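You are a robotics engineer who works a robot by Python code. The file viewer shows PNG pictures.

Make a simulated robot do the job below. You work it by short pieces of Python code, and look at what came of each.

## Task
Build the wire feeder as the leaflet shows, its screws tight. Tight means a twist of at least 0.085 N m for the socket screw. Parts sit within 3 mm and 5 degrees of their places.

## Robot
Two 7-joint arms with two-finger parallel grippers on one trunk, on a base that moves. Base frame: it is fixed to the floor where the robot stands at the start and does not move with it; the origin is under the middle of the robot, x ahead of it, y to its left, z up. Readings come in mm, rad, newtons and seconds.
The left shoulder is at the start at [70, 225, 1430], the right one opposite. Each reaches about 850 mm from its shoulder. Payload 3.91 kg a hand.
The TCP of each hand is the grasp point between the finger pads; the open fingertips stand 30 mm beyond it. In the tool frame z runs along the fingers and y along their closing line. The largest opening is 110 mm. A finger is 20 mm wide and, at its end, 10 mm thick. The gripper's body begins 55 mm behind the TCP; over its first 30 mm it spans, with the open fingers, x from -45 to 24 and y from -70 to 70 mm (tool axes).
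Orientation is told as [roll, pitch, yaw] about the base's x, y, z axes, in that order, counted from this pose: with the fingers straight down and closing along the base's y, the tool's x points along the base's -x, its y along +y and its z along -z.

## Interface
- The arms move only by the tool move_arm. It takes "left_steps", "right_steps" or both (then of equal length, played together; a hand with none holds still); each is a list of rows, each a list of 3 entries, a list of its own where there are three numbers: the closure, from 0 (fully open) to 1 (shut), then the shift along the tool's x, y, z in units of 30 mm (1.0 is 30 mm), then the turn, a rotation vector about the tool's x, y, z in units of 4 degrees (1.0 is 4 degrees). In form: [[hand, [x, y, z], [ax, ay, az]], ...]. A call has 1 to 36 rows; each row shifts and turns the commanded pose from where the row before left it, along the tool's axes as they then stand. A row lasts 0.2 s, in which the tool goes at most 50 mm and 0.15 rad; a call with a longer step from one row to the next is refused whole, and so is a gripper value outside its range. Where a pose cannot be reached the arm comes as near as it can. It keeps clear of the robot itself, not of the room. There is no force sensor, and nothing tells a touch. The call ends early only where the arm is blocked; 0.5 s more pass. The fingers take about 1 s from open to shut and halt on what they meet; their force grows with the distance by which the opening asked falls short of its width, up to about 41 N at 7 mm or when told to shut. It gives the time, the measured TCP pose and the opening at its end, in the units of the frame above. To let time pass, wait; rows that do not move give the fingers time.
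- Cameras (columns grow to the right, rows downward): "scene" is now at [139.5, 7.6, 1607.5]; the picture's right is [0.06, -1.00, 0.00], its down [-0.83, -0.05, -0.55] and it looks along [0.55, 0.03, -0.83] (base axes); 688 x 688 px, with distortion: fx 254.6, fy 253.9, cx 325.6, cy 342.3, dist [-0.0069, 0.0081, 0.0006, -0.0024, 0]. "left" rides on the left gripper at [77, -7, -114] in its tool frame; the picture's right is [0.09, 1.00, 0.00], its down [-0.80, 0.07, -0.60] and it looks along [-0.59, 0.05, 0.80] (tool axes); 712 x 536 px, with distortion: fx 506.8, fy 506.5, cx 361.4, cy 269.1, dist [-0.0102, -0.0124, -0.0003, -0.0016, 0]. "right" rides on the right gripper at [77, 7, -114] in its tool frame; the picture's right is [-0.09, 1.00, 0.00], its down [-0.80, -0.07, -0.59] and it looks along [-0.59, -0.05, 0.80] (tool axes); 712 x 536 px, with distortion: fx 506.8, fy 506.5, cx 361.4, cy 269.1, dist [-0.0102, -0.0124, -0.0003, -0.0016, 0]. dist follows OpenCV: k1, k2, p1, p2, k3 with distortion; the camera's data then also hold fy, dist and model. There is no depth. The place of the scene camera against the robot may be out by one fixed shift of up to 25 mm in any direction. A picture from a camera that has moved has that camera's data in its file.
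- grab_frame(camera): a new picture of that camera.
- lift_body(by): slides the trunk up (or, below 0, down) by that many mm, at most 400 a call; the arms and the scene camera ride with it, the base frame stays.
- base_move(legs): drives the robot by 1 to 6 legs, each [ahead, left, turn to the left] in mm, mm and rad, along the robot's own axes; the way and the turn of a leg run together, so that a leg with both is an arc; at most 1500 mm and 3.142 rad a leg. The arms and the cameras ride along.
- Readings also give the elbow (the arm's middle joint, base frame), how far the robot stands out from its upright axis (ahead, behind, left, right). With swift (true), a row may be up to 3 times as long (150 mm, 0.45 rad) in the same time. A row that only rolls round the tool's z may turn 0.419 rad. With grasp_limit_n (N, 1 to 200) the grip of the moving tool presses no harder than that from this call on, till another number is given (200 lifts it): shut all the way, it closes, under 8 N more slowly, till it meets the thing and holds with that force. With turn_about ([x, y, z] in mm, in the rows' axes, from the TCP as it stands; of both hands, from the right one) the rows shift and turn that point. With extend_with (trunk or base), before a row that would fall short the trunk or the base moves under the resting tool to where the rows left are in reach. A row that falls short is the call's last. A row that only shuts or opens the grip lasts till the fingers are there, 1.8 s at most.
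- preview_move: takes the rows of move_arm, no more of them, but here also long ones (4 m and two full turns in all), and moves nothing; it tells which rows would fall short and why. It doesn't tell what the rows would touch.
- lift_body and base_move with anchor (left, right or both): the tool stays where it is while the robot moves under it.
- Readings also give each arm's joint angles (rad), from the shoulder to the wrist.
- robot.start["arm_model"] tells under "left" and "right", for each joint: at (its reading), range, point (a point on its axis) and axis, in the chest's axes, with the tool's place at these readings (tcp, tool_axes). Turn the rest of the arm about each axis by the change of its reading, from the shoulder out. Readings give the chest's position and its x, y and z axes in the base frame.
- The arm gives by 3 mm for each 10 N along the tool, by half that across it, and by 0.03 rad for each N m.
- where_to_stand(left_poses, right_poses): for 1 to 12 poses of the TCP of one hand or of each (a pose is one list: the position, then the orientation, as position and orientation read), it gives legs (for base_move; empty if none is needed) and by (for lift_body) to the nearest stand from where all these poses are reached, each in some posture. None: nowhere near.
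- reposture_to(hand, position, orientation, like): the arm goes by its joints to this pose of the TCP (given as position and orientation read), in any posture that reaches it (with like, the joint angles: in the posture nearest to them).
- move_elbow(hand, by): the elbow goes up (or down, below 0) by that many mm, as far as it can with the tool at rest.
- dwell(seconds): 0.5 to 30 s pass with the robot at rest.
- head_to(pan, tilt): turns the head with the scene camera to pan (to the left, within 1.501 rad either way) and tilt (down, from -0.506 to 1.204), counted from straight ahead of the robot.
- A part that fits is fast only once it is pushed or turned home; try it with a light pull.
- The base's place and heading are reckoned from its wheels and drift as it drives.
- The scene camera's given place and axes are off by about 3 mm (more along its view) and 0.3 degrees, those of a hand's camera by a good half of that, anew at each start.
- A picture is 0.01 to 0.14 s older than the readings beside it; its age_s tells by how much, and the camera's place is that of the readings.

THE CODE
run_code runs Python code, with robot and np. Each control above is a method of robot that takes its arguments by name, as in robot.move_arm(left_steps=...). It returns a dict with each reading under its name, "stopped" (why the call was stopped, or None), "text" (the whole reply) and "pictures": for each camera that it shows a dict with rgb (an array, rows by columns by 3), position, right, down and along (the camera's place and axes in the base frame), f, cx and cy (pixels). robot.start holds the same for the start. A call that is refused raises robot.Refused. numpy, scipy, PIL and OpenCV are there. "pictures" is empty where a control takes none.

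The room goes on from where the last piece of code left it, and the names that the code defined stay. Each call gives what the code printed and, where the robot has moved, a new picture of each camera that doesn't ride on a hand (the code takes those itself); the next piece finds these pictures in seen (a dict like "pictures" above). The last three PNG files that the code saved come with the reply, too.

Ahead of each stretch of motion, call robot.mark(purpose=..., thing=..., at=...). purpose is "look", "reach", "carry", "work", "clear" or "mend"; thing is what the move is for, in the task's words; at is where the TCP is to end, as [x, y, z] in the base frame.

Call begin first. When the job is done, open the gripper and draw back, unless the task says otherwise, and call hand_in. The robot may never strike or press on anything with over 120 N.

Request:
begin()

```text
The code runs in /workdir/runs/start0.
time_s: 0.0
left_position: [469.4, 406.3, 1094.2]
left_orientation: [-0.002, 0.002, 0.001]
left_width: 110.1
left_joint angles: [-0.895, 2.292, 0.274, 1.686, -0.78, 0.344, 2.262]
left_elbow: [238.4, 447.4, 1540.5]
right_position: [368.6, -68.6, 1015.4]
right_orientation: [-0.003, 0.001, 0.0]
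right_width: 110.1
right_joint angles: [-0.11, 0.073, -0.494, 1.969, 0.042, -1.836, 0.459]
right_elbow: [53.6, -236.2, 1131.9]
trunk travel left (down, up): [-925.0, 15.0]
robot x, y, heading: [-2.2, -0.5, 0.0]
stands out: [523.0, 265.0, 525.0, 303.0]
chest position: [3.5, 2.3, 1430.3]
chest axes: [[1.0, 0.0, -0.0032], [0.0, 1.0, -0.0015], [0.0032, 0.0015, 1.0]]
head pan, tilt: [0.061, 0.984]
at 0 s; pictures: scene
```

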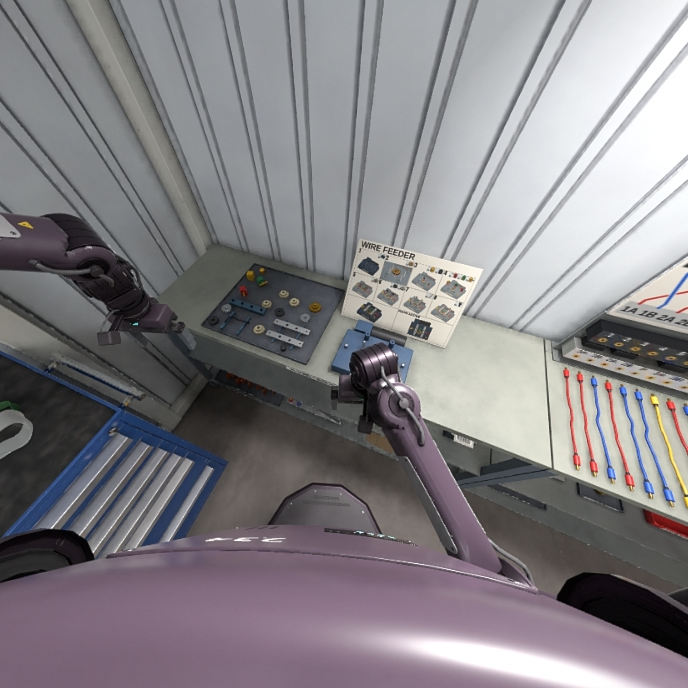

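```python
from PIL import Image
import cv2, json
print(robot.start.keys())
print({k:v for k,v in robot.start.items() if k not in('pictures','text')})
P={}
for c in ['scene','left','right']:
    r=robot.grab_frame(camera=c)
    P[c]=r['pictures'][c]
    print({k:v for k,v in P[c].items() if k!='rgb'})
im=Image.fromarray(P['scene']['rgb']).crop((180,220,500,420)).resize((1600,1000),Image.LANCZOS); im.save('s.png')
Image.fromarray(P['left']['rgb']).save('l.png');Image.fromarray(P['right']['rgb']).save('r.png')
```

```text
dict_keys(['stopped', 'text', 'time_s', 'left_position', 'left_orientation', 'left_width', 'left_joint angles', 'left_elbow', 'right_position', 'right_orientation', 'right_width', 'right_joint angles', 'right_elbow', 'trunk travel left (down, up)', 'robot x, y, heading', 'stands out', 'chest position', 'chest axes', 'head pan, tilt', 'pictures', 'arm_model'])
{'stopped': None, 'time_s': 0.0, 'left_position': [469.4, 406.3, 1094.2], 'left_orientation': [-0.002, 0.002, 0.001], 'left_width': 110.1, 'left_joint angles': [-0.895, 2.292, 0.274, 1.686, -0.78, 0.344, 2.262], 'left_elbow': [238.4, 447.4, 1540.5], 'right_position': [368.6, -68.6, 1015.4], 'right_orientation': [-0.003, 0.001, 0.0], 'right_width': 110.1, 'right_joint angles': [-0.11, 0.073, -0.494, 1.969, 0.042, -1.836, 0.459], 'right_elbow': [53.6, -236.2, 1131.9], 'trunk travel left (down, up)': [-925.0, 15.0], 'robot x, y, heading': [-2.2, -0.5, 0.0], 'stands out': [523.0, 265.0, 525.0, 303.0], 'chest position': [3.5, 2.3, 1430.3], 'chest axes': [[1.0, 0.0, -0.0032], [0.0, 1.0, -0.0015], [0.0032, 0.0015, 1.0]], 'head pan, tilt': [0.061, 0.984], 'arm_model': {'left': {'at': [-0.89518, 2.29214, 0.27367, 1.68669, -0.78016, 0.34313, 2.26212], 'range': [[-1.15192, 2.96706], [-0.40143, 2.56563], [-2.56563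, 2.56563], [0.03491, 2.51327], [-1.46608, 1.46608], [-2.00713, 2.00713], [-3.00197, 3.00197]], 'point': [[65.4, 152.8, 0.6], [65.4, 222.8, 0.7], [111.7, 290.4, 38.2], [234.9, 444.4, 113.0], [445.8, 383.9, -70.0], [462.2, 403.5, -140.5], [462.5, 403.6, -195.5]], 'axis': [[0.0, -1.0, -0.0015], [0.6278, 0.0012, -0.7783], [-0.514, -0.7503, -0.4158], [-0.3931, 0.6368, -0.6633], [-0.5987, -0.7248, -0.3411], [-0.7703, 0.6377, -0.0029], [-0.0054, -0.0019, 1.0]], 'slides': [False, False, False, False, False, False, False], 'tcp': [463.3, 403.8, -330.5], 'tool_axes': [[-1.0, 0.0002, -0.0054], [0.0002, 1.0, 0.0019], [0.0054, 0.0019, -1.0]]}, 'right': {'at': [-0.10926, 0.07243, -0.49445, 1.96908, 0.04241, -1.83644, 0.45815], 'range': [[-1.15192, 2.96706], [-0.40143, 2.56563], [-2.56563, 2.56563], [0.03491, 2.51327], [-1.46608, 1.46608], [-2.00713, 2.00713], [-3.00197, 3.00197]], 'point': [[65.4, -157.2, 0.2], [65.4, -227.2, 0.1], [55.9, -233.6, -89.2], [51.2, -239.0, -300.0], [296.6, -104.4, -243.0], [361.4, -72.4, -222.8], [361.7, -72.3, -277.8]], 'axis': [[0.0, -1.0, -0.0015], [-0.9944, -0.0002, 0.1059], [-0.1056, -0.0709, -0.9919], [0.4787, -0.8779, 0.0118], [0.2407, 0.1183, -0.9634], [0.4424, -0.8968, 0.0004], [0.0054, 0.0022, -1.0]], 'slides': [False, False, False, False, False, False, False], 'tcp': [362.5, -72.0, -412.8], 'tool_axes': [[-1.0, -0.0001, -0.0054], [-0.0001, 1.0, 0.0022], [0.0054, 0.0022, -1.0]]}}}
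{'position': array([ 139.5,    7.6, 1607.5]), 'right': array([ 0.0613, -0.9981,  0.0013]), 'down': array([-0.8329, -0.0519, -0.551 ]), 'along': array([ 0.5501,  0.0327, -0.8345]), 'f': 254.6, 'cx': 325.6, 'cy': 342.3, 'fy': 253.9, 'dist': array([-0.0069,  0.0081,  0.0006, -0.0024,  0.    ]), 'model': 'radial', 'age_s': 0.12}
{'position': array([ 392.8,  401. , 1210.3]), 'right': array([-0.0872,  0.9962, -0.0013]), 'down': array([0.8012, 0.0709, 0.5942]), 'along': array([ 0.592 ,  0.0508, -0.8044]), 'f': 506.8, 'cx': 361.4, 'cy': 269.1, 'fy': 506.5, 'dist': array([-0.0102, -0.0124, -0.0003, -0.0016,  0.    ]), 'model': 'radial', 'age_s': 0.103}
{'position': array([ 290.4,  -63.1, 1128.8]), 'right': array([ 0.0878,  0.9961, -0.0019]), 'down': array([ 0.8017, -0.0695,  0.5937]), 'along': array([ 0.5913, -0.0537, -0.8046]), 'f': 506.8, 'cx': 361.4, 'cy': 269.1, 'fy': 506.5, 'dist': array([-0.0102, -0.0124, -0.0003, -0.0016,  0.    ]), 'model': 'radial', 'age_s': 0.133}
at 0 s; pictures: s.png, l.png, r.png
```

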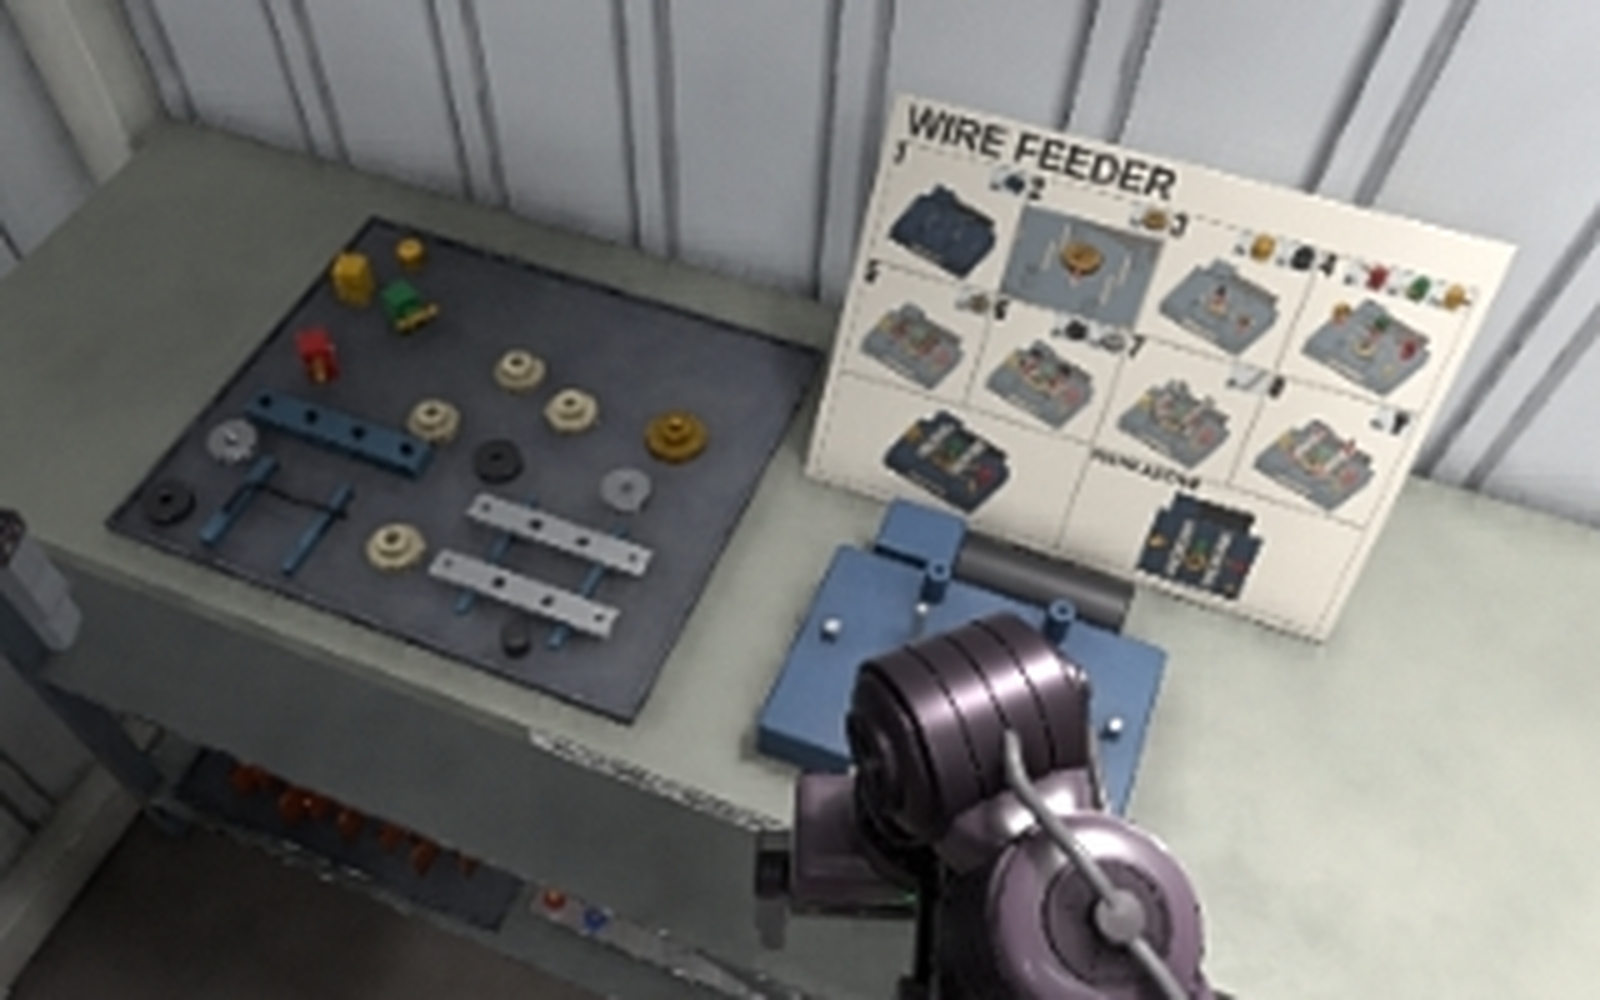

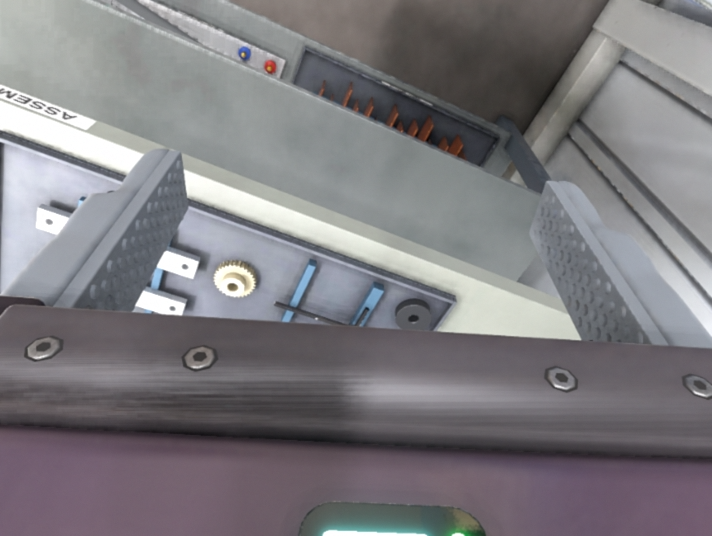

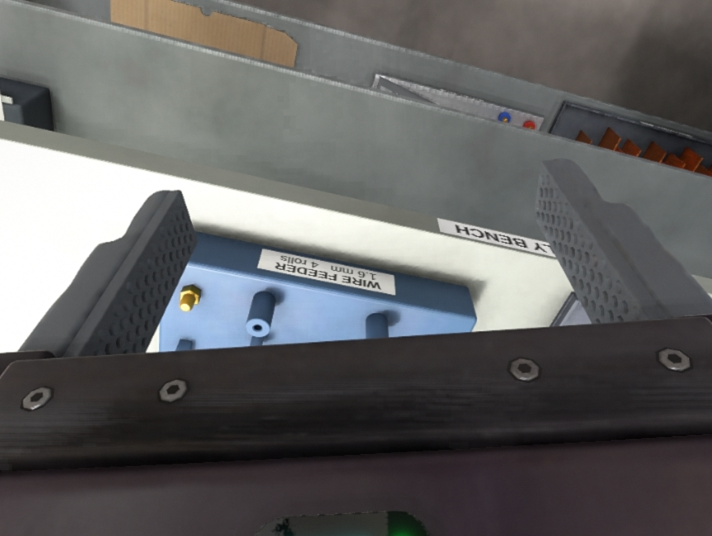

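```python
from scipy.spatial.transform import Rotation as Rot
R0=np.diag([-1.,1,-1])
def rpy2R(o): return Rot.from_euler('xyz',o).as_matrix()@R0
def R2rpy(R): return Rot.from_matrix(R@R0).as_euler('xyz')
def Kd(p): return np.array([[p['f'],0,p['cx']],[0,p['fy'],p['cy']],[0,0,1.]]),np.array(p['dist'],float)
def camR(p):
    M=np.array([p['right'],p['down'],p['along']],float).T
    U,_,V=np.linalg.svd(M); return U@V
def ray(p,uv):
    K,d=Kd(p); n=cv2.undistortPoints(np.array([[uv]],float),K,d)[0,0]
    v=camR(p)@np.array([n[0],n[1],1]); return np.array(p['position'],float),v/np.linalg.norm(v)
def onz(p,uv,z):
    o,v=ray(p,uv); return o+v*(z-o[2])/v[2]
def proj(p,X):
    K,d=Kd(p); X=np.atleast_2d(np.array(X,float)); Xc=(X-p['position'])@camR(p)
    return cv2.projectPoints(Xc,np.zeros(3),np.zeros(3),K,d)[0][:,0]
def tri(obs):
    A=np.zeros((3,3));b=np.zeros(3);rs=[ray(p,uv) for p,uv in obs]
    for o,v in rs:
        M=np.eye(3)-np.outer(v,v);A+=M;b+=M@o
    X=np.linalg.solve(A,b)
    return X,[float(np.linalg.norm(np.cross(X-o,v))) for o,v in rs]
np.set_printoptions(precision=2,suppress=True,linewidth=150)
sc=lambda x,y:(180+x/5-.5,220+y/5-.5)
print(tri([(P['scene'],sc(168,500)),(P['left'],(413,316))]))
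print(tri([(P['scene'],sc(395,538)),(P['left'],(232,286))]))
print(tri([(P['scene'],sc(108,523)),(P['left'],(457,298))]))
print(tri([(P['scene'],sc(757,722)),(P['right'],(476,322))]))
print(tri([(P['scene'],sc(532,730)),(P['left'],(96,122))]))
```

```text
(array([734.95, 483.75, 822.56]), [1.5701586140902628, 1.5701586140899009])
(array([712.69, 300.79, 819.55]), [0.3806364873452597, 0.38063648734492583])
(array([712.09, 525.59, 817.99]), [2.3716926791385173, 2.371692679138351])
(array([569.19,   8.95, 826.16]), [6.224548587325518, 6.224548587325488])
(array([575.07, 180.39, 774.15]), [1.5986578191465992, 1.5986578191465943])
at 0 s; pictures: none, as the robot has not moved
```

```python
s=P['scene']
for n,uv in dict(matFL=sc(108,523),matFR=sc(632,720),matBR=sc(825,350),matBL=sc(372,217),leafBL=sc(805,472),leafBR=sc(1327,643),edge1=sc(0,535),edge2=sc(532,730),edge3=(551,465),back1=sc(165,118),back2=(545,338),hFL=sc(757,748)).items():
    print(n,onz(s,uv,800))
for n,uv in dict(hFL=sc(757,722),hBL=sc(838,545),hBR=sc(1167,650)).items(): print(n,onz(s,uv,830))
for z in (150,250,350): print('base',onz(s,(320,484),z),onz(s,(268,523),z),onz(s,(381,530),z))
for n,uv in dict(cart1=(228,462),cart2=(122,407)).items():
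    for z in (0,400,800): print(n,onz(s,uv,z))
Image.fromarray(s['rgb']).crop((0,250,688,600)).resize((1720,875),Image.LANCZOS).save('s.png')
Image.fromarray(s['rgb']).crop((335,230,490,355)).resize((1550,1250),Image.BICUBIC).save('s2.png')
```

```text
matFL [728.08 538.84 800.  ]
matFR [575.82 104.38 800.  ]
matBR [956.34 -26.94 800.  ]
matBL [1106.52  409.34  800.  ]
leafBL [815.46 -13.28 800.  ]
leafBR [ 673.68 -410.54  800.  ]
edge1 [711.08 619.79 800.  ]
edge2 [563.29 174.96 800.  ]
edge3 [ 287.6  -638.84  800.  ]
back1 [1244.95  653.14  800.  ]
back2 [ 745.14 -808.47  800.  ]
hFL [558.73  13.4  800.  ]
hFL [563.37  14.2  830.  ]
hBL [719.94 -39.6  830.  ]
hBR [ 640.53 -278.    830.  ]
base [246.45  39.44 150.  ] [ 73.13 269.21 150.  ] [  77.56 -256.    150.  ]
base [239.11  37.26 250.  ] [ 77.69 251.26 250.  ] [  81.81 -237.92  250.  ]
base [231.77  35.07 350.  ] [ 82.24 233.31 350.  ] [  86.06 -219.83  350.  ]
cart1 [337.1  579.94   0.  ]
cart1 [287.93 437.52 400.  ]
cart1 [238.76 295.1  800.  ]
cart2 [ 617.63 1348.43    0.  ]
cart2 [ 498.66 1014.79  400.  ]
cart2 [379.68 681.14 800.  ]
at 0 s; pictures: s.png, s2.png
```

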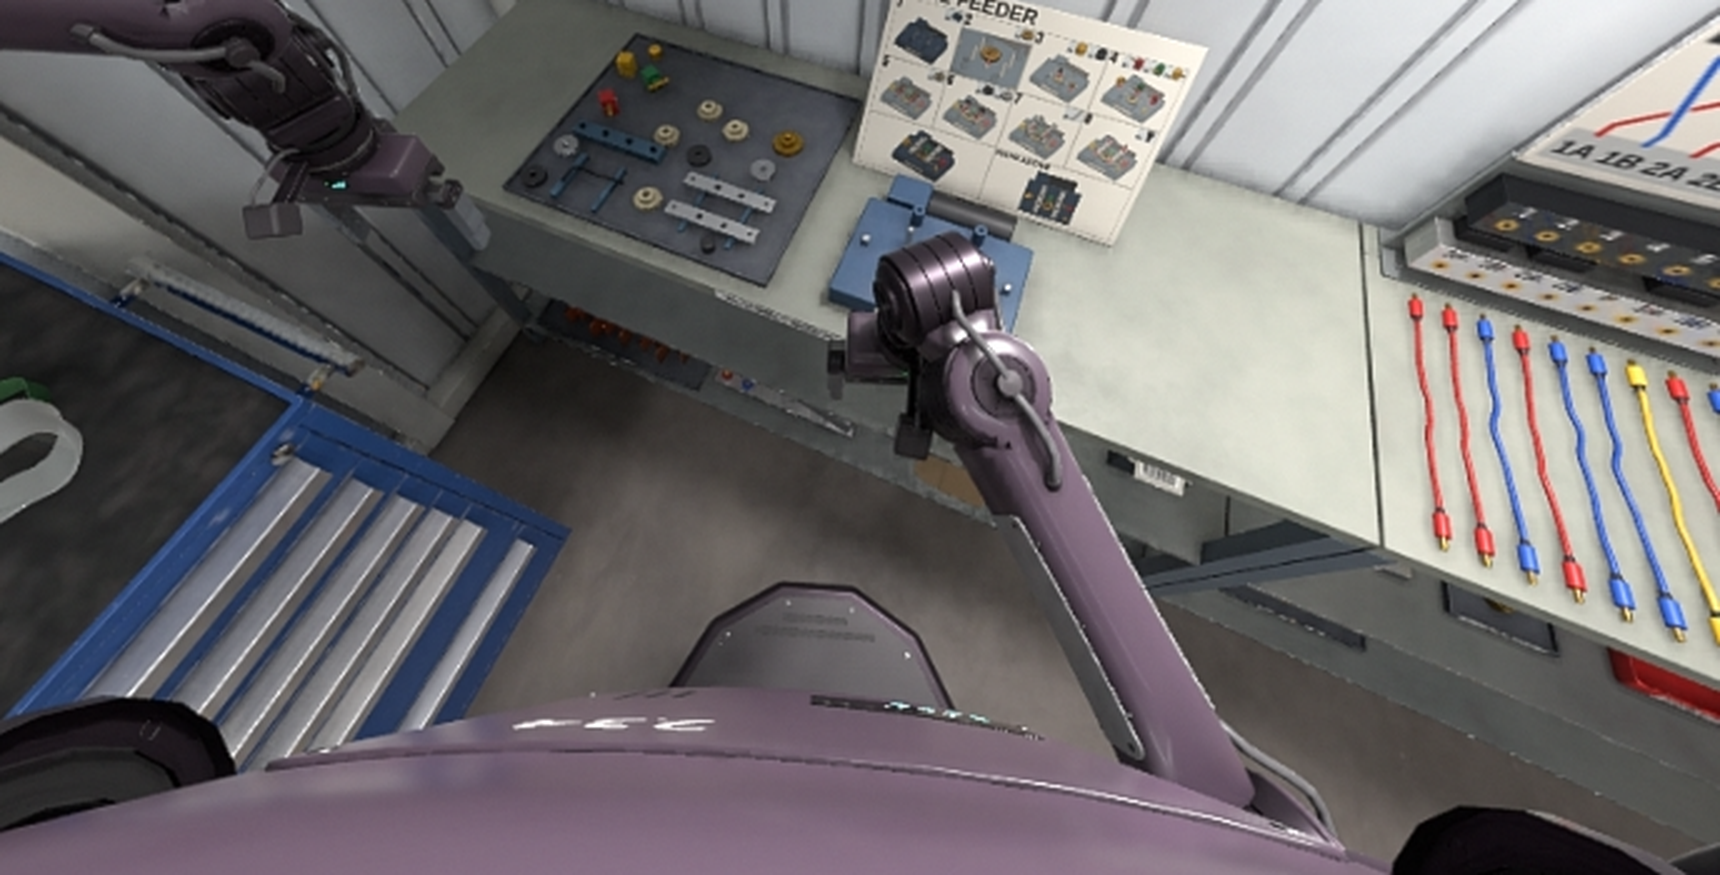

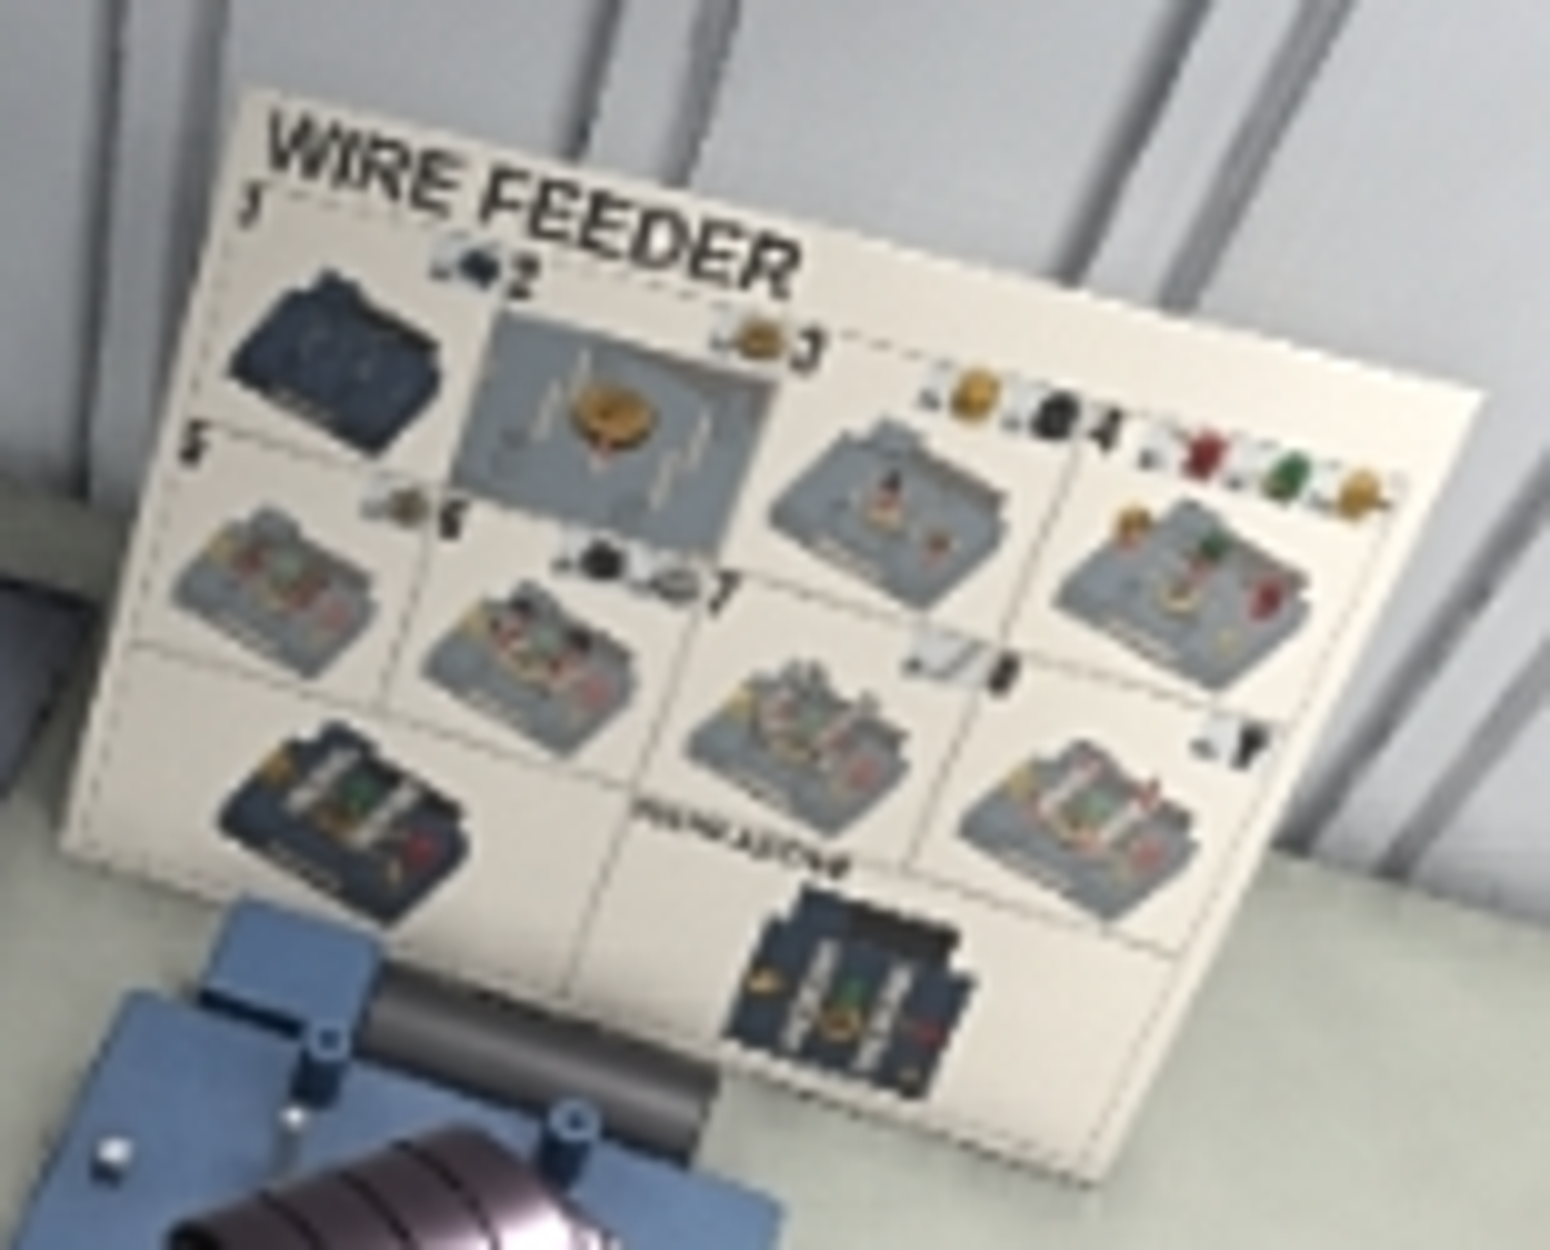

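```python
th=-0.328
N=np.array([np.cos(th),np.sin(th),0]);U=np.array([-np.sin(th),np.cos(th),0]);Z=np.array([0,0,1.])
B=np.array([N,U,Z]).T
tob=lambda X:np.array(X)@B
frb=lambda x:B@np.array(x,float)
parts=dict(ycap=(410,250),yguide=(352,275),green=(405,303),red=(316,352),g1=(519,368),g2=(572,409),g3=(434,418),g4=(395,545),drive=(676,433),blk1=(498,460),blk2=(168,502),sil1=(626,488),sil2=(231,440),bcap=(515,638),barA=(560,533),barB=(523,592),s1=(265,402),s4=(408,451),key=(290,503))
for k,v in parts.items(): print(k,tob(onz(s,sc(*v),815)))
for v in [(897,92),(1517,245)]:
    for z in (1000,1050,1100): print(tob(onz(s,sc(*v),z)))
for v in [(830,625),(1114,724),(922,608),(937,568),(1062,610)]: print(tob(onz(s,sc(*v),850)))
print(tob(robot.start['left_position']),tob(robot.start['right_position']))
```

```text
ycap [874.49 674.85 815.  ]
yguide [825.21 706.21 815.  ]
green [811.74 643.45 815.  ]
red [729.66 683.36 815.  ]
g1 [779.31 512.89 815.  ]
g2 [754.12 450.15 815.  ]
g3 [701.51 551.45 815.  ]
g4 [574.9  513.81 815.  ]
drive [762.83 359.28 815.  ]
blk1 [681.29 480.89 815.  ]
blk2 [543.71 701.24 815.  ]
sil1 [694.23 372.78 815.  ]
sil2 [617.23 692.84 815.  ]
bcap [534.19 388.42 815.  ]
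barA [633.78 401.26 815.  ]
barB [573.11 402.03 815.  ]
s1 [663.49 690.96 815.  ]
s4 [661.93 553.07 815.  ]
key [579.42 611.69 815.  ]
[1008.27  269.55 1000.  ]
[ 935.96  251.66 1050.  ]
[ 863.64  233.76 1100.  ]
[1007.47 -195.75 1000.  ]
[ 935.22 -175.35 1050.  ]
[ 862.96 -154.94 1100.  ]
[610.92 172.24 850.  ]
[608.82 -32.78 850.  ]
[649.71 116.18 850.  ]
[687.65 116.68 850.  ]
[686.32  22.73 850.  ]
[ 313.49  535.86 1094.2 ] [ 371.05   53.8  1015.4 ]
at 0 s; pictures: none, as the robot has not moved
```

```python
AM=robot.start['arm_model']
def fk(h,q,full=False):
    m=AM[h];R=np.eye(3);t=np.zeros(3);pts=[];axs=[]
    for i in range(7):
        a=np.array(m['axis'][i]);a=a/np.linalg.norm(a);p=np.array(m['point'][i])
        pts.append(R@p+t);axs.append(R@a)
        Ri=Rot.from_rotvec(a*(q[i]-m['at'][i])).as_matrix()
        t=R@(p-Ri@p)+t;R=R@Ri
    X=R@np.array(m['tcp'])+t;Rt=R@np.array(m['tool_axes']).T
    return (X,Rt,np.array(pts),np.array(axs)) if full else (X,Rt)
def ik(h,X,Rt,q0,it=60,center=0.0):
    rg=np.array(AM[h]['range']);q=np.array(q0,float);mid=rg.mean(1);hw=(rg[:,1]-rg[:,0])/2
    for k in range(it):
        x,R,pts,axs=fk(h,q,True)
        e=np.r_[(X-x)/300,Rot.from_matrix(Rt@R.T).as_rotvec()]
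        J=np.vstack([np.cross(axs,x-pts).T/300,axs.T])
        Jp=J.T@np.linalg.inv(J@J.T+1e-3*np.eye(6))
        dq=Jp@e
        if center and k<it-8: dq+=(np.eye(7)-Jp@J)@(-center*((q-mid)/hw)**5)
        dq*=min(1,0.3/(np.abs(dq).max()+1e-9))
        q=np.clip(q+dq,rg[:,0]+.02,rg[:,1]-.02)
    x,R=fk(h,q)
    return q,np.linalg.norm(X-x),np.linalg.norm(Rot.from_matrix(Rt@R.T).as_rotvec()),np.min(np.minimum(q-rg[:,0],rg[:,1]-q))
def Rz(a): return Rot.from_euler('z',a).as_matrix()
targets=[(875,675,825),(825,706,825),(544,701,825),(534,388,825),(763,359,825),(610,172,860),(609,-33,860),(687,22,900),(540,22,900),(610,70,950)]
for n0,u0,dh,zc in [(190,200,-0.5,1250),(190,220,-0.5,1200),(190,200,-0.3,1200),(190,180,-0.3,1250),(190,150,0,1200)]:
    print(n0,u0,dh,zc)
    Rc=Rz(th+dh);c=frb((n0,u0,zc));q=AM['left']['at']
    for t in targets:
        q1,e,er,mg=ik('left',Rc.T@(frb(t)-c),Rc.T@rpy2R([0,0,th]),q,center=0.3)
        print('  ',t,q1,round(e,1),round(er,2),round(mg,2),tob(Rc@fk('left',q1,True)[2][3]+c))
```

```text
190 200 -0.5 1250
   (875, 675, 825) [-1.13  2.06 -0.01  0.71 -0.08  0.9   2.5 ] 182.9 0.37 0.02 [ 600.7   531.08 1293.47]
   (825, 706, 825) [-1.13  1.98 -0.09  0.83 -0.15  0.82  2.37] 110.5 0.23 0.02 [ 587.    551.79 1283.19]
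   (544, 701, 825) [ 0.11  2.01 -1.61  1.76 -0.08  0.24  2.03] 0.0 0.0 0.56 [ 477.16  616.42 1358.87]
   (534, 388, 825) [ 0.02  1.65 -0.86  2.32 -0.85 -0.46  2.61] 0.0 0.0 0.19 [ 509.38  621.6  1260.81]
   (763, 359, 825) [-1.13  2.23  0.31  1.64 -0.64  0.19  2.73] 14.1 0.03 0.02 [ 622.45  484.48 1314.09]
   (610, 172, 860) [-1.13  2.51  0.81  2.03 -0.97 -0.07  2.98] 93.3 0.43 0.02 [ 637.57  397.   1345.97]
   (609, -33, 860) [-1.13  2.55  1.17  1.68 -1.21  0.01  2.98] 278.4 0.42 0.02 [ 635.7   384.71 1354.59]
   (687, 22, 900) [-1.13  2.55  1.08  1.56 -1.14  0.15  2.98] 188.5 0.29 0.02 [ 636.3   385.16 1352.85]
   (540, 22, 900) [-1.13  2.55  1.21  1.94 -1.28 -0.    2.98] 208.1 0.52 0.02 [ 635.42  384.57 1355.35]
   (610, 70, 950) [-1.13  2.55  1.17  1.89 -1.26  0.12  2.98] 108.5 0.41 0.02 [ 635.7   384.72 1354.58]
190 220 -0.5 1200
   (875, 675, 825) [-1.13  2.1  -0.08  0.81 -0.26  0.89  2.41] 77.2 0.16 0.02 [ 605.65  542.38 1247.57]
   (825, 706, 825) [-1.08  1.96 -0.09  0.94 -0.51  0.76  2.12] 0.0 0.0 0.07 [ 582.7   576.38 1236.66]
   (544, 701, 825) [ 0.27  2.18 -1.62  1.92 -0.24  0.25  1.98] 0.0 0.0 0.38 [ 439.29  630.45 1350.89]
   (534, 388, 825) [ 0.07  1.69 -0.71  2.45 -1.04 -0.38  2.79] 0.0 0.0 0.06 [ 509.45  640.5  1226.07]
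   (763, 359, 825) [-1.04  2.17  0.4   1.72 -0.82  0.19  2.72] 0.0 0.0 0.11 [ 612.04  519.89 1275.21]
   (610, 172, 860) [-1.13  2.5   0.95  2.05 -1.1   0.02  2.98] 67.0 0.44 0.02 [ 636.77  419.92 1297.29]
   (609, -33, 860) [-1.13  2.55  1.25  1.64 -1.27  0.08  2.98] 260.5 0.37 0.02 [ 635.21  404.49 1305.94]
   (687, 22, 900) [-1.13  2.55  1.17  1.52 -1.24  0.21  2.98] 174.5 0.25 0.02 [ 635.74  404.74 1304.47]
   (540, 22, 900) [-1.13  2.55  1.3   1.91 -1.34  0.08  2.98] 189.0 0.48 0.02 [ 634.82  404.39 1306.98]
   (610, 70, 950) [-1.13  2.55  1.28  1.85 -1.36  0.2   2.98] 95.7 0.37 0.02 [ 634.96  404.41 1306.63]
190 200 -0.3 1200
   (875, 675, 825) [-1.13  2.34 -0.    0.69 -0.17  0.97  2.5 ] 170.2 0.3 0.02 [ 570.29  541.36 1272.14]
   (825, 706, 825) [-1.13  2.25 -0.02  0.84 -0.28  0.87  2.35] 99.1 0.19 0.02 [ 557.67  564.56 1263.22]
   (544, 701, 825) [ 0.37  2.04 -1.32  1.85 -0.61  0.21  1.86] 0.0 0.0 0.53 [ 362.95  669.2  1312.33]
   (534, 388, 825) [-0.92  2.05  0.28  2.36 -0.86 -0.24  2.86] 0.0 0.0 0.14 [ 516.52  607.97 1272.67]
   (763, 359, 825) [-1.13  2.47  0.5   1.58 -0.75  0.31  2.74] 22.5 0.04 0.02 [ 586.58  497.58 1288.21]
   (610, 172, 860) [-1.13  2.55  1.03  1.95 -1.12  0.05  2.98] 107.3 0.28 0.02 [ 590.82  470.44 1302.07]
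   (609, -33, 860) [-1.13  2.55  1.28  1.67 -1.27  0.07  2.98] 315.3 0.37 0.02 [ 589.44  469.13 1306.66]
   (687, 22, 900) [-1.13  2.55  1.2   1.51 -1.22  0.21  2.98] 239.8 0.34 0.02 [ 589.93  469.43 1305.19]
   (540, 22, 900) [-1.13  2.55  1.34  1.91 -1.34  0.08  2.98] 237.3 0.36 0.02 [ 589.05  468.99 1307.74]
   (610, 70, 950) [-1.13  2.55  1.33  1.8  -1.35  0.2   2.98] 155.0 0.23 0.02 [ 589.13  469.02 1307.52]
190 180 -0.3 1250
   (875, 675, 825) [-1.13  2.28  0.04  0.64 -0.1   0.94  2.5 ] 238.3 0.42 0.02 [ 563.48  534.5  1317.26]
   (825, 706, 825) [-1.13  2.21  0.    0.76 -0.12  0.87  2.42] 186.5 0.34 0.02 [ 552.28  553.08 1309.6 ]
   (544, 701, 825) [ 0.19  1.91 -1.29  1.7  -0.47  0.22  1.87] 0.0 0.0 0.66 [ 394.32  652.85 1332.24]
   (534, 388, 825) [-1.09  2.07  0.24  2.25 -0.69 -0.31  2.74] 0.0 0.0 0.06 [ 528.48  582.41 1302.14]
   (763, 359, 825) [-1.13  2.53  0.36  1.52 -0.56  0.31  2.78] 68.8 0.11 0.02 [ 590.82  463.32 1340.87]
   (610, 172, 860) [-1.13  2.55  0.91  1.94 -0.99 -0.03  2.98] 130.7 0.29 0.02 [ 591.34  451.55 1349.8 ]
   (609, -33, 860) [-1.13  2.55  1.21  1.7  -1.21 -0.    2.98] 329.2 0.41 0.02 [ 589.87  449.39 1355.35]
   (687, 22, 900) [-1.13  2.55  1.13  1.55 -1.13  0.16  2.98] 249.2 0.36 0.02 [ 590.37  449.83 1353.72]
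   (540, 22, 900) [-1.13  2.55  1.26  1.94 -1.28 -0.    2.98] 251.8 0.4 0.02 [ 589.61  449.22 1356.15]
   (610, 70, 950) [-1.13  2.55  1.23  1.84 -1.26  0.12  2.98] 162.3 0.27 0.02 [ 589.78  449.32 1355.64]
190 150 0 1200
   (875, 675, 825) [-1.13  2.55  0.04  0.53 -0.08  1.07  2.56] 258.8 0.43 0.02 [ 488.84  540.44 1289.31]
   (825, 706, 825) [-1.13  2.55  0.04  0.57 -0.12  1.04  2.47] 244.2 0.4 0.02 [ 488.8   540.49 1289.29]
   (544, 701, 825) [-0.54  1.82 -0.1   1.59 -0.92  0.21  1.72] 0.0 0.0 0.55 [ 310.    663.7  1254.01]
   (534, 388, 825) [-1.09  2.35  0.52  2.18 -0.81 -0.08  2.74] 0.0 0.0 0.06 [ 455.88  579.96 1286.39]
   (763, 359, 825) [-1.13  2.55  0.68  1.35 -0.81  0.4   2.58] 130.5 0.28 0.02 [ 492.92  530.71 1296.08]
   (610, 172, 860) [-1.13  2.55  1.07  1.87 -1.08  0.09  2.98] 160.1 0.28 0.02 [ 492.9   526.49 1302.78]
   (609, -33, 860) [-1.13  2.55  1.31  1.76 -1.25  0.05  2.98] 370.0 0.46 0.02 [ 491.9   525.02 1307.22]
   (687, 22, 900) [-1.13  2.55  1.24  1.56 -1.18  0.2   2.98] 312.4 0.53 0.02 [ 492.29  525.38 1305.82]
   (540, 22, 900) [-1.13  2.55  1.37  1.96 -1.31  0.07  2.98] 281.9 0.33 0.02 [ 491.55  524.8  1308.31]
   (610, 70, 950) [-1.13  2.55  1.35  1.8  -1.3   0.21  2.98] 215.7 0.31 0.02 [ 491.7   524.88 1307.86]
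at 0 s; pictures: none, as the robot has not moved
```

```python
rng=np.random.default_rng(0)
def best(h,X,R,n=6,q0=None):
    rg=np.array(AM[h]['range']);out=[]
    seeds=[[0.6,0.9,-0.5,1.5,0,-0.8,0],[0.6,0.9,0.5,1.5,0,-0.8,0],[0.8,1.3,-1.2,1.5,0,-0.5,1]] if q0 is None else [q0]
    for s_ in seeds:
        out.append(ik(h,X,R,s_,center=0.3))
    out.sort(key=lambda o:(o[1]>1,-o[3] if o[1]<=1 else o[1]));return out[0]
for n0,u0,dh,zc in [(190,220,-0.5,1200),(190,200,-0.3,1200),(190,180,0,1200)]:
    print(n0,u0,dh,zc)
    Rc=Rz(th+dh);c=frb((n0,u0,zc))
    for t in targets:
        q1,e,er,mg=best('left',Rc.T@(frb(t)-c),Rc.T@rpy2R([0,0,th]))
        print('  ',t,q1,round(e,1),round(er,2),round(mg,2),tob(Rc@fk('left',q1,True)[2][3]+c))
print(robot.where_to_stand(left_poses=[list(frb(t))+[0,0,th] for t in targets])['text'])
```

```text
190 220 -0.5 1200
   (875, 675, 825) [ 0.58  0.86  0.78  0.53 -0.87 -1.5   0.28] 0.0 0.0 0.49 [ 568.11  536.83 1054.45]
   (825, 706, 825) [ 0.4   0.74  1.1   0.81 -0.89 -1.66  0.17] 0.0 0.0 0.34 [ 537.67  528.77 1011.27]
   (544, 701, 825) [ 0.42  2.19 -1.67  1.92 -0.34  0.24  1.92] 0.0 0.0 0.38 [ 419.05  640.54 1343.96]
   (534, 388, 825) [ 0.49  1.66 -1.11  2.45 -1.09 -0.39  2.78] 0.0 0.0 0.07 [ 501.44  646.12 1213.15]
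   (763, 359, 825) [ 1.29  1.23 -1.58  1.63 -1.3  -0.11  2.46] 0.0 0.0 0.17 [ 587.87  570.58 1167.51]
   (610, 172, 860) [ 1.36  0.79 -1.59  1.99 -1.45 -0.2   2.98] 7.3 0.27 0.02 [ 643.1   453.8  1154.41]
   (609, -33, 860) [ 0.41 -0.18 -0.55  1.5   0.19 -1.95  0.89] 0.0 0.0 0.06 [440.21 264.28 938.64]
   (687, 22, 900) [ 1.55  0.29 -1.66  1.28 -1.45  0.01  2.98] 6.7 0.09 0.02 [ 643.72  303.06 1193.1 ]
   (540, 22, 900) [ 0.26 -0.07 -0.67  1.89  0.21 -1.99  0.99] 30.3 0.16 0.02 [420.36 311.84 916.38]
   (610, 70, 950) [ 1.66  0.46 -1.64  1.78 -1.45  0.06  2.98] 22.3 0.43 0.02 [ 652.27  352.82 1225.75]
190 200 -0.3 1200
   (875, 675, 825) [ 0.87  0.67  0.46  0.44 -0.25 -1.48 -0.24] 0.0 0.0 0.41 [ 554.09  523.06 1066.24]
   (825, 706, 825) [ 0.71  0.76  0.61  0.54 -0.88 -1.5   0.25] 0.0 0.0 0.5 [ 524.67  554.94 1053.01]
   (544, 701, 825) [ 0.53  2.02 -1.4   1.84 -0.7   0.18  1.82] 0.0 0.0 0.54 [ 349.05  675.62 1300.32]
   (534, 388, 825) [ 0.92  1.4  -1.38  2.33 -1.3  -0.38  2.74] 0.0 0.0 0.16 [ 460.58  655.6  1161.6 ]
   (763, 359, 825) [ 1.42  0.93 -1.73  1.46 -1.29 -0.06  2.41] 0.0 0.0 0.18 [ 570.6   554.29 1169.69]
   (610, 172, 860) [ 1.41  0.57 -1.64  1.85 -1.45 -0.17  2.98] 3.1 0.16 0.02 [ 609.68  455.25 1158.86]
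   (609, -33, 860) [ 0.45 -0.3  -0.67  1.37  0.21 -1.9   0.83] 0.0 0.0 0.1 [420.99 257.48 952.91]
   (687, 22, 900) [ 1.59  0.02 -1.75  1.09 -1.42  0.1   2.95] 0.0 0.0 0.04 [ 601.6   292.57 1204.01]
   (540, 22, 900) [ 0.31 -0.15 -0.8   1.79  0.24 -1.99  0.9 ] 25.6 0.13 0.02 [399.82 307.2  924.38]
   (610, 70, 950) [ 1.66  0.24 -1.63  1.64 -1.45  0.08  2.98] 21.2 0.3 0.02 [ 615.6   356.   1226.58]
190 180 0 1200
   (875, 675, 825) [ 1.24  0.42  0.14  0.05 -0.   -1.31 -0.41] 41.3 0.03 0.02 [ 520.39  526.58 1130.63]
   (825, 706, 825) [ 1.22  0.47  0.16  0.05 -0.   -1.31 -0.49] 11.6 0.01 0.02 [ 511.77  542.09 1127.76]
   (544, 701, 825) [ 0.71  1.56 -1.07  1.63 -1.21 -0.03  1.63] 0.0 0.0 0.26 [ 276.83  702.62 1190.84]
   (534, 388, 825) [ 1.39  0.99 -1.8   2.13 -1.3  -0.27  2.68] 0.0 0.0 0.16 [ 431.72  643.9  1165.62]
   (763, 359, 825) [ 0.47 -0.03 -0.09  1.35  0.05 -1.83  0.05] 0.0 0.0 0.18 [411.03 390.84 943.63]
   (610, 172, 860) [ 1.54  0.2  -1.79  1.62 -1.35 -0.04  2.98] 0.0 0.01 0.02 [ 553.02  444.42 1188.81]
   (609, -33, 860) [ 0.49 -0.38 -0.83  1.14  0.26 -1.83  0.69] 78.0 0.12 0.02 [396.66 277.66 966.53]
   (687, 22, 900) [ 0.66 -0.38 -0.67  1.08  0.34 -1.89  0.46] 54.1 0.09 0.02 [437.21 279.9  995.05]
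   (540, 22, 900) [ 0.36 -0.31 -0.98  1.6   0.28 -1.99  0.75] 15.7 0.08 0.02 [364.43 296.39 941.4 ]
   (610, 70, 950) [ 1.71 -0.11 -1.69  1.37 -1.45  0.17  2.98] 5.0 0.08 0.02 [ 548.66  349.17 1240.36]
legs: None
by: None
at 0 s; pictures: scene
```

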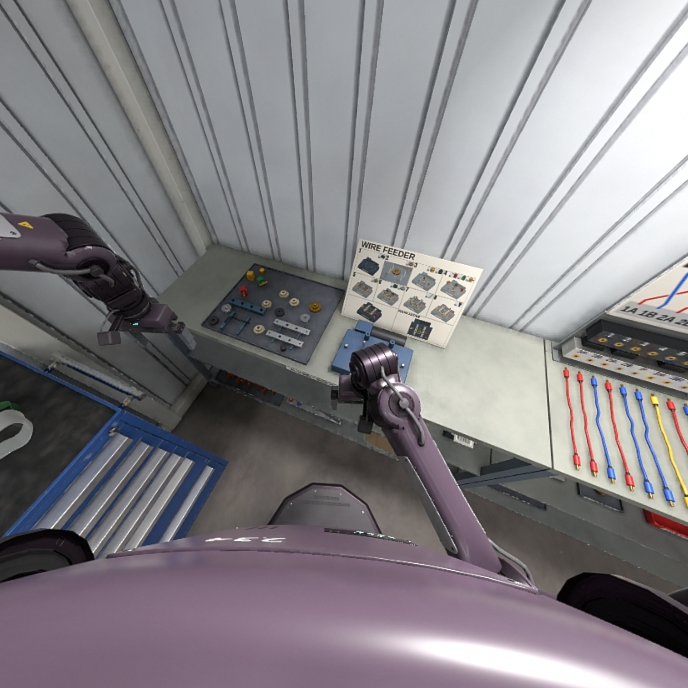

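```python
import time
# fast analytic-ish: sweep over elbow swivel using numeric IK from several seeds
targets=[(875,675,825),(825,706,825),(544,701,825),(534,388,825),(763,359,825),(609,-33,860),(687,22,900),(540,22,900),(610,70,930)]
t0=time.time()
for n0,u0,dh,zc in [(190,170,-0.4,1300),(190,170,-0.4,1230),(190,150,-0.25,1230),(190,200,-0.6,1300)]:
    print(n0,u0,dh,zc)
    Rc=Rz(th+dh);c=frb((n0,u0,zc))
    for t in targets:
        yaw=0 if t[1]>300 else -0.6
        q1,e,er,mg=best('left',Rc.T@(frb(t)-c),Rc.T@rpy2R([0,0,th+yaw]))
        print('  ',t,q1,round(e,1),round(er,2),round(mg,2),tob(Rc@fk('left',q1,True)[2][3]+c))
print(time.time()-t0)
```

```text
190 170 -0.4 1300
   (875, 675, 825) [ 0.82  0.84  0.59  0.05 -0.   -1.16 -0.54] 42.6 0.04 0.02 [ 567.05  503.24 1182.53]
   (825, 706, 825) [ 0.65  0.81  0.75  0.24 -0.01 -1.23 -0.62] 11.7 0.01 0.2 [ 546.6   507.67 1153.81]
   (544, 701, 825) [ 0.14  1.81 -1.5   1.56 -0.23  0.25  1.93] 0.0 0.0 0.76 [ 446.79  624.97 1352.15]
   (534, 388, 825) [ 0.24  1.48 -1.1   2.13 -0.83 -0.49  2.4 ] 0.0 0.0 0.38 [ 470.65  616.08 1260.06]
   (763, 359, 825) [ 0.14  0.06  0.43  1.49 -0.03 -1.65  0.  ] 0.0 0.0 0.36 [ 402.59  350.91 1007.2 ]
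   (609, -33, 860) [ 0.27 -0.16 -0.57  1.4   0.14 -1.71  0.25] 0.0 0.0 0.25 [ 402.48  260.53 1021.06]
   (687, 22, 900) [ 0.35 -0.1  -0.39  1.44  0.17 -1.8   0.03] 0.0 0.0 0.2 [ 432.05  267.96 1027.34]
   (540, 22, 900) [ 1.37  0.24 -1.81  1.68 -1.31 -0.22  2.81] 0.0 0.0 0.16 [ 624.11  284.48 1239.38]
   (610, 70, 930) [ 1.51  0.44 -1.85  1.73 -1.28 -0.1   2.66] 0.0 0.0 0.19 [ 636.8   341.67 1278.25]
190 170 -0.4 1230
   (875, 675, 825) [ 0.96  0.85  0.49  0.11  0.   -1.28 -0.55] 2.5 0.0 0.07 [ 581.07  497.35 1135.37]
   (825, 706, 825) [ 0.56  0.83  0.78  0.5  -0.51 -1.44 -0.17] 0.0 0.0 0.46 [ 533.1   517.   1075.71]
   (544, 701, 825) [ 0.38  2.02 -1.58  1.71 -0.4   0.28  1.85] 0.0 0.0 0.55 [ 406.92  623.35 1334.15]
   (534, 388, 825) [ 0.46  1.64 -1.15  2.32 -0.98 -0.4   2.54] 0.0 0.0 0.19 [ 459.42  624.37 1237.48]
   (763, 359, 825) [ 1.2   1.14 -1.54  1.5  -1.25 -0.13  2.31] 0.0 0.0 0.21 [ 563.08  541.57 1180.3 ]
   (609, -33, 860) [ 1.48  0.1  -1.81  1.34 -1.31 -0.03  2.62] 0.0 0.0 0.15 [ 616.26  242.82 1198.6 ]
   (687, 22, 900) [ 1.62  0.27 -1.88  1.37 -1.29  0.11  2.48] 0.0 0.0 0.18 [ 632.12  292.77 1241.07]
   (540, 22, 900) [ 1.62  0.24 -1.85  1.82 -1.3  -0.01  2.94] 0.0 0.0 0.06 [ 629.86  282.16 1241.38]
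   (610, 70, 930) [ 1.75  0.44 -1.9   1.84 -1.28  0.09  2.75] 0.0 0.0 0.19 [ 634.56  344.13 1274.02]
190 150 -0.25 1230
   (875, 675, 825) [ 0.87  0.68  0.48  0.35 -0.01 -1.39 -0.51] 37.8 0.04 0.32 [ 537.6   492.41 1098.08]
   (825, 706, 825) [ 1.    0.77  0.42  0.12  0.   -1.29 -0.6 ] 1.6 0.0 0.09 [ 542.56  511.19 1132.83]
   (544, 701, 825) [ 0.41  1.88 -1.33  1.63 -0.67  0.24  1.73] 0.0 0.0 0.68 [ 355.9   638.34 1300.58]
   (534, 388, 825) [ 0.61  1.46 -1.17  2.23 -1.17 -0.4   2.48] 0.0 0.0 0.28 [ 415.88  628.29 1194.68]
   (763, 359, 825) [ 1.31  0.93 -1.65  1.36 -1.26 -0.09  2.25] 0.0 0.0 0.21 [ 548.    524.15 1179.26]
   (609, -33, 860) [ 1.47 -0.05 -1.81  1.25 -1.31 -0.01  2.53] 0.0 0.0 0.15 [ 587.51  242.38 1197.82]
   (687, 22, 900) [ 1.62  0.1  -1.89  1.25 -1.29  0.15  2.38] 0.0 0.0 0.18 [ 602.18  285.6  1240.2 ]
   (540, 22, 900) [ 1.63  0.11 -1.85  1.75 -1.29  0.01  2.85] 0.0 0.0 0.15 [ 602.84  289.4  1243.87]
   (610, 70, 930) [ 1.75  0.29 -1.9   1.75 -1.27  0.12  2.67] 0.0 0.0 0.2 [ 605.6   344.63 1277.08]
190 200 -0.6 1300
   (875, 675, 825) [ 0.83  1.06 -2.46  0.21 -0.01  1.03  2.55] 7.4 0.01 0.1 [ 601.21  499.15 1183.55]
   (825, 706, 825) [ 0.25  0.82  1.12  0.49 -0.36 -1.32 -0.33] 0.0 0.0 0.45 [ 547.02  507.62 1118.43]
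   (544, 701, 825) [-0.09  1.82 -1.69  1.61  0.21  0.21  2.19] 0.0 0.0 0.74 [ 538.73  589.45 1356.41]
   (534, 388, 825) [ 0.22  1.63 -1.29  2.21 -0.58 -0.5   2.49] 0.0 0.0 0.3 [ 544.38  591.83 1300.27]
   (763, 359, 825) [ 0.58  1.27 -1.06  1.49 -1.1  -0.22  2.27] 0.0 0.0 0.36 [ 583.77  541.34 1217.81]
   (609, -33, 860) [ 0.22 -0.08 -0.44  1.49  0.15 -1.73  0.3 ] 0.0 0.0 0.28 [ 420.99  271.82 1014.03]
   (687, 22, 900) [ 1.39  0.48 -1.75  1.37 -1.28 -0.11  2.46] 0.0 0.0 0.18 [ 660.99  294.01 1247.38]
   (540, 22, 900) [ 0.02  0.06 -0.57  1.88  0.21 -1.88  0.37] 0.0 0.0 0.13 [ 394.01  338.11 1001.06]
   (610, 70, 930) [ 1.48  0.63 -1.82  1.82 -1.29 -0.14  2.75] 0.0 0.0 0.17 [ 669.2   337.75 1274.  ]
1.474470853805542
at 0 s; pictures: none, as the robot has not moved
```

```python
from scipy.optimize import least_squares
L,Rr=P['left'],P['right']
pts3=[[(L,(245,53)),(Rr,(505,118))],[(L,(270,67)),(Rr,(530,124))],[(L,(305,47)),(Rr,(562,102))]]
for o in pts3:
    X,e=tri(o);print(tob(X),e,(proj(s,X)[0]+.5-[180,220])*5)
obs=[[('s',sc(596,917))]+pts3[0],[('s',sc(553,898))]+pts3[1],[('s',sc(168,500)),(L,(413,316))],[('s',sc(395,538)),(L,(232,286))],[('s',sc(108,523)),(L,(457,298))],[('s',sc(532,730)),(L,(96,122))],[('s',sc(757,722)),(Rr,(476,322))]]
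def res(d,ret=False):
    s2=dict(s);s2['position']=s['position']+d;r=[];Xs=[]
    for o in obs:
        oo=[(s2 if isinstance(p,str) else p,uv) for p,uv in o];X,e=tri(oo);Xs.append(X)
        for p,uv in oo: r+=list(proj(p,X)[0]-uv)
    return Xs if ret else np.r_[r,d/15]
f=least_squares(res,np.zeros(3));print(f.x,f.fun)
for X in res(f.x,True):print(tob(X))
Image.fromarray(L['rgb']).crop((0,0,712,340)).resize((1780,850),Image.LANCZOS).save('l.png')
Image.fromarray(Rr['rgb']).crop((0,0,712,360)).resize((1780,900),Image.LANCZOS).save('r.png')
```

```text
[570.91 394.35 139.27] [1.882540300679807, 1.88254030067976] [603.92 914.36]
[573.24 448.38 139.86] [1.217726075819819, 1.2177260758196928] [564.11 896.1 ]
[518.12 500.33 117.16] [2.65280447180523, 2.6528044718054327] [506.93 927.75]
[ -1.67 -13.77   0.58] [-0.4  -0.58 -0.52  0.18 -0.88 -1.84  0.01 -0.49  0.25 -1.32 -0.34 -0.14 -0.02 -0.07 -0.04 -0.25 -0.02 -0.22 -0.03 -0.83  0.04  0.19  0.08  0.72
 -0.11  0.5  -0.28  2.11  0.18 -0.1   0.76 -0.52 -0.11 -0.92  0.04]
[571.01 393.01 134.95]
[572.3  448.01 138.31]
[560.27 707.55 793.16]
[594.23 514.32 798.57]
[526.   745.09 783.37]
[497.2  349.5  755.17]
[523.24 177.74 848.  ]
at 0 s; pictures: l.png, r.png
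```

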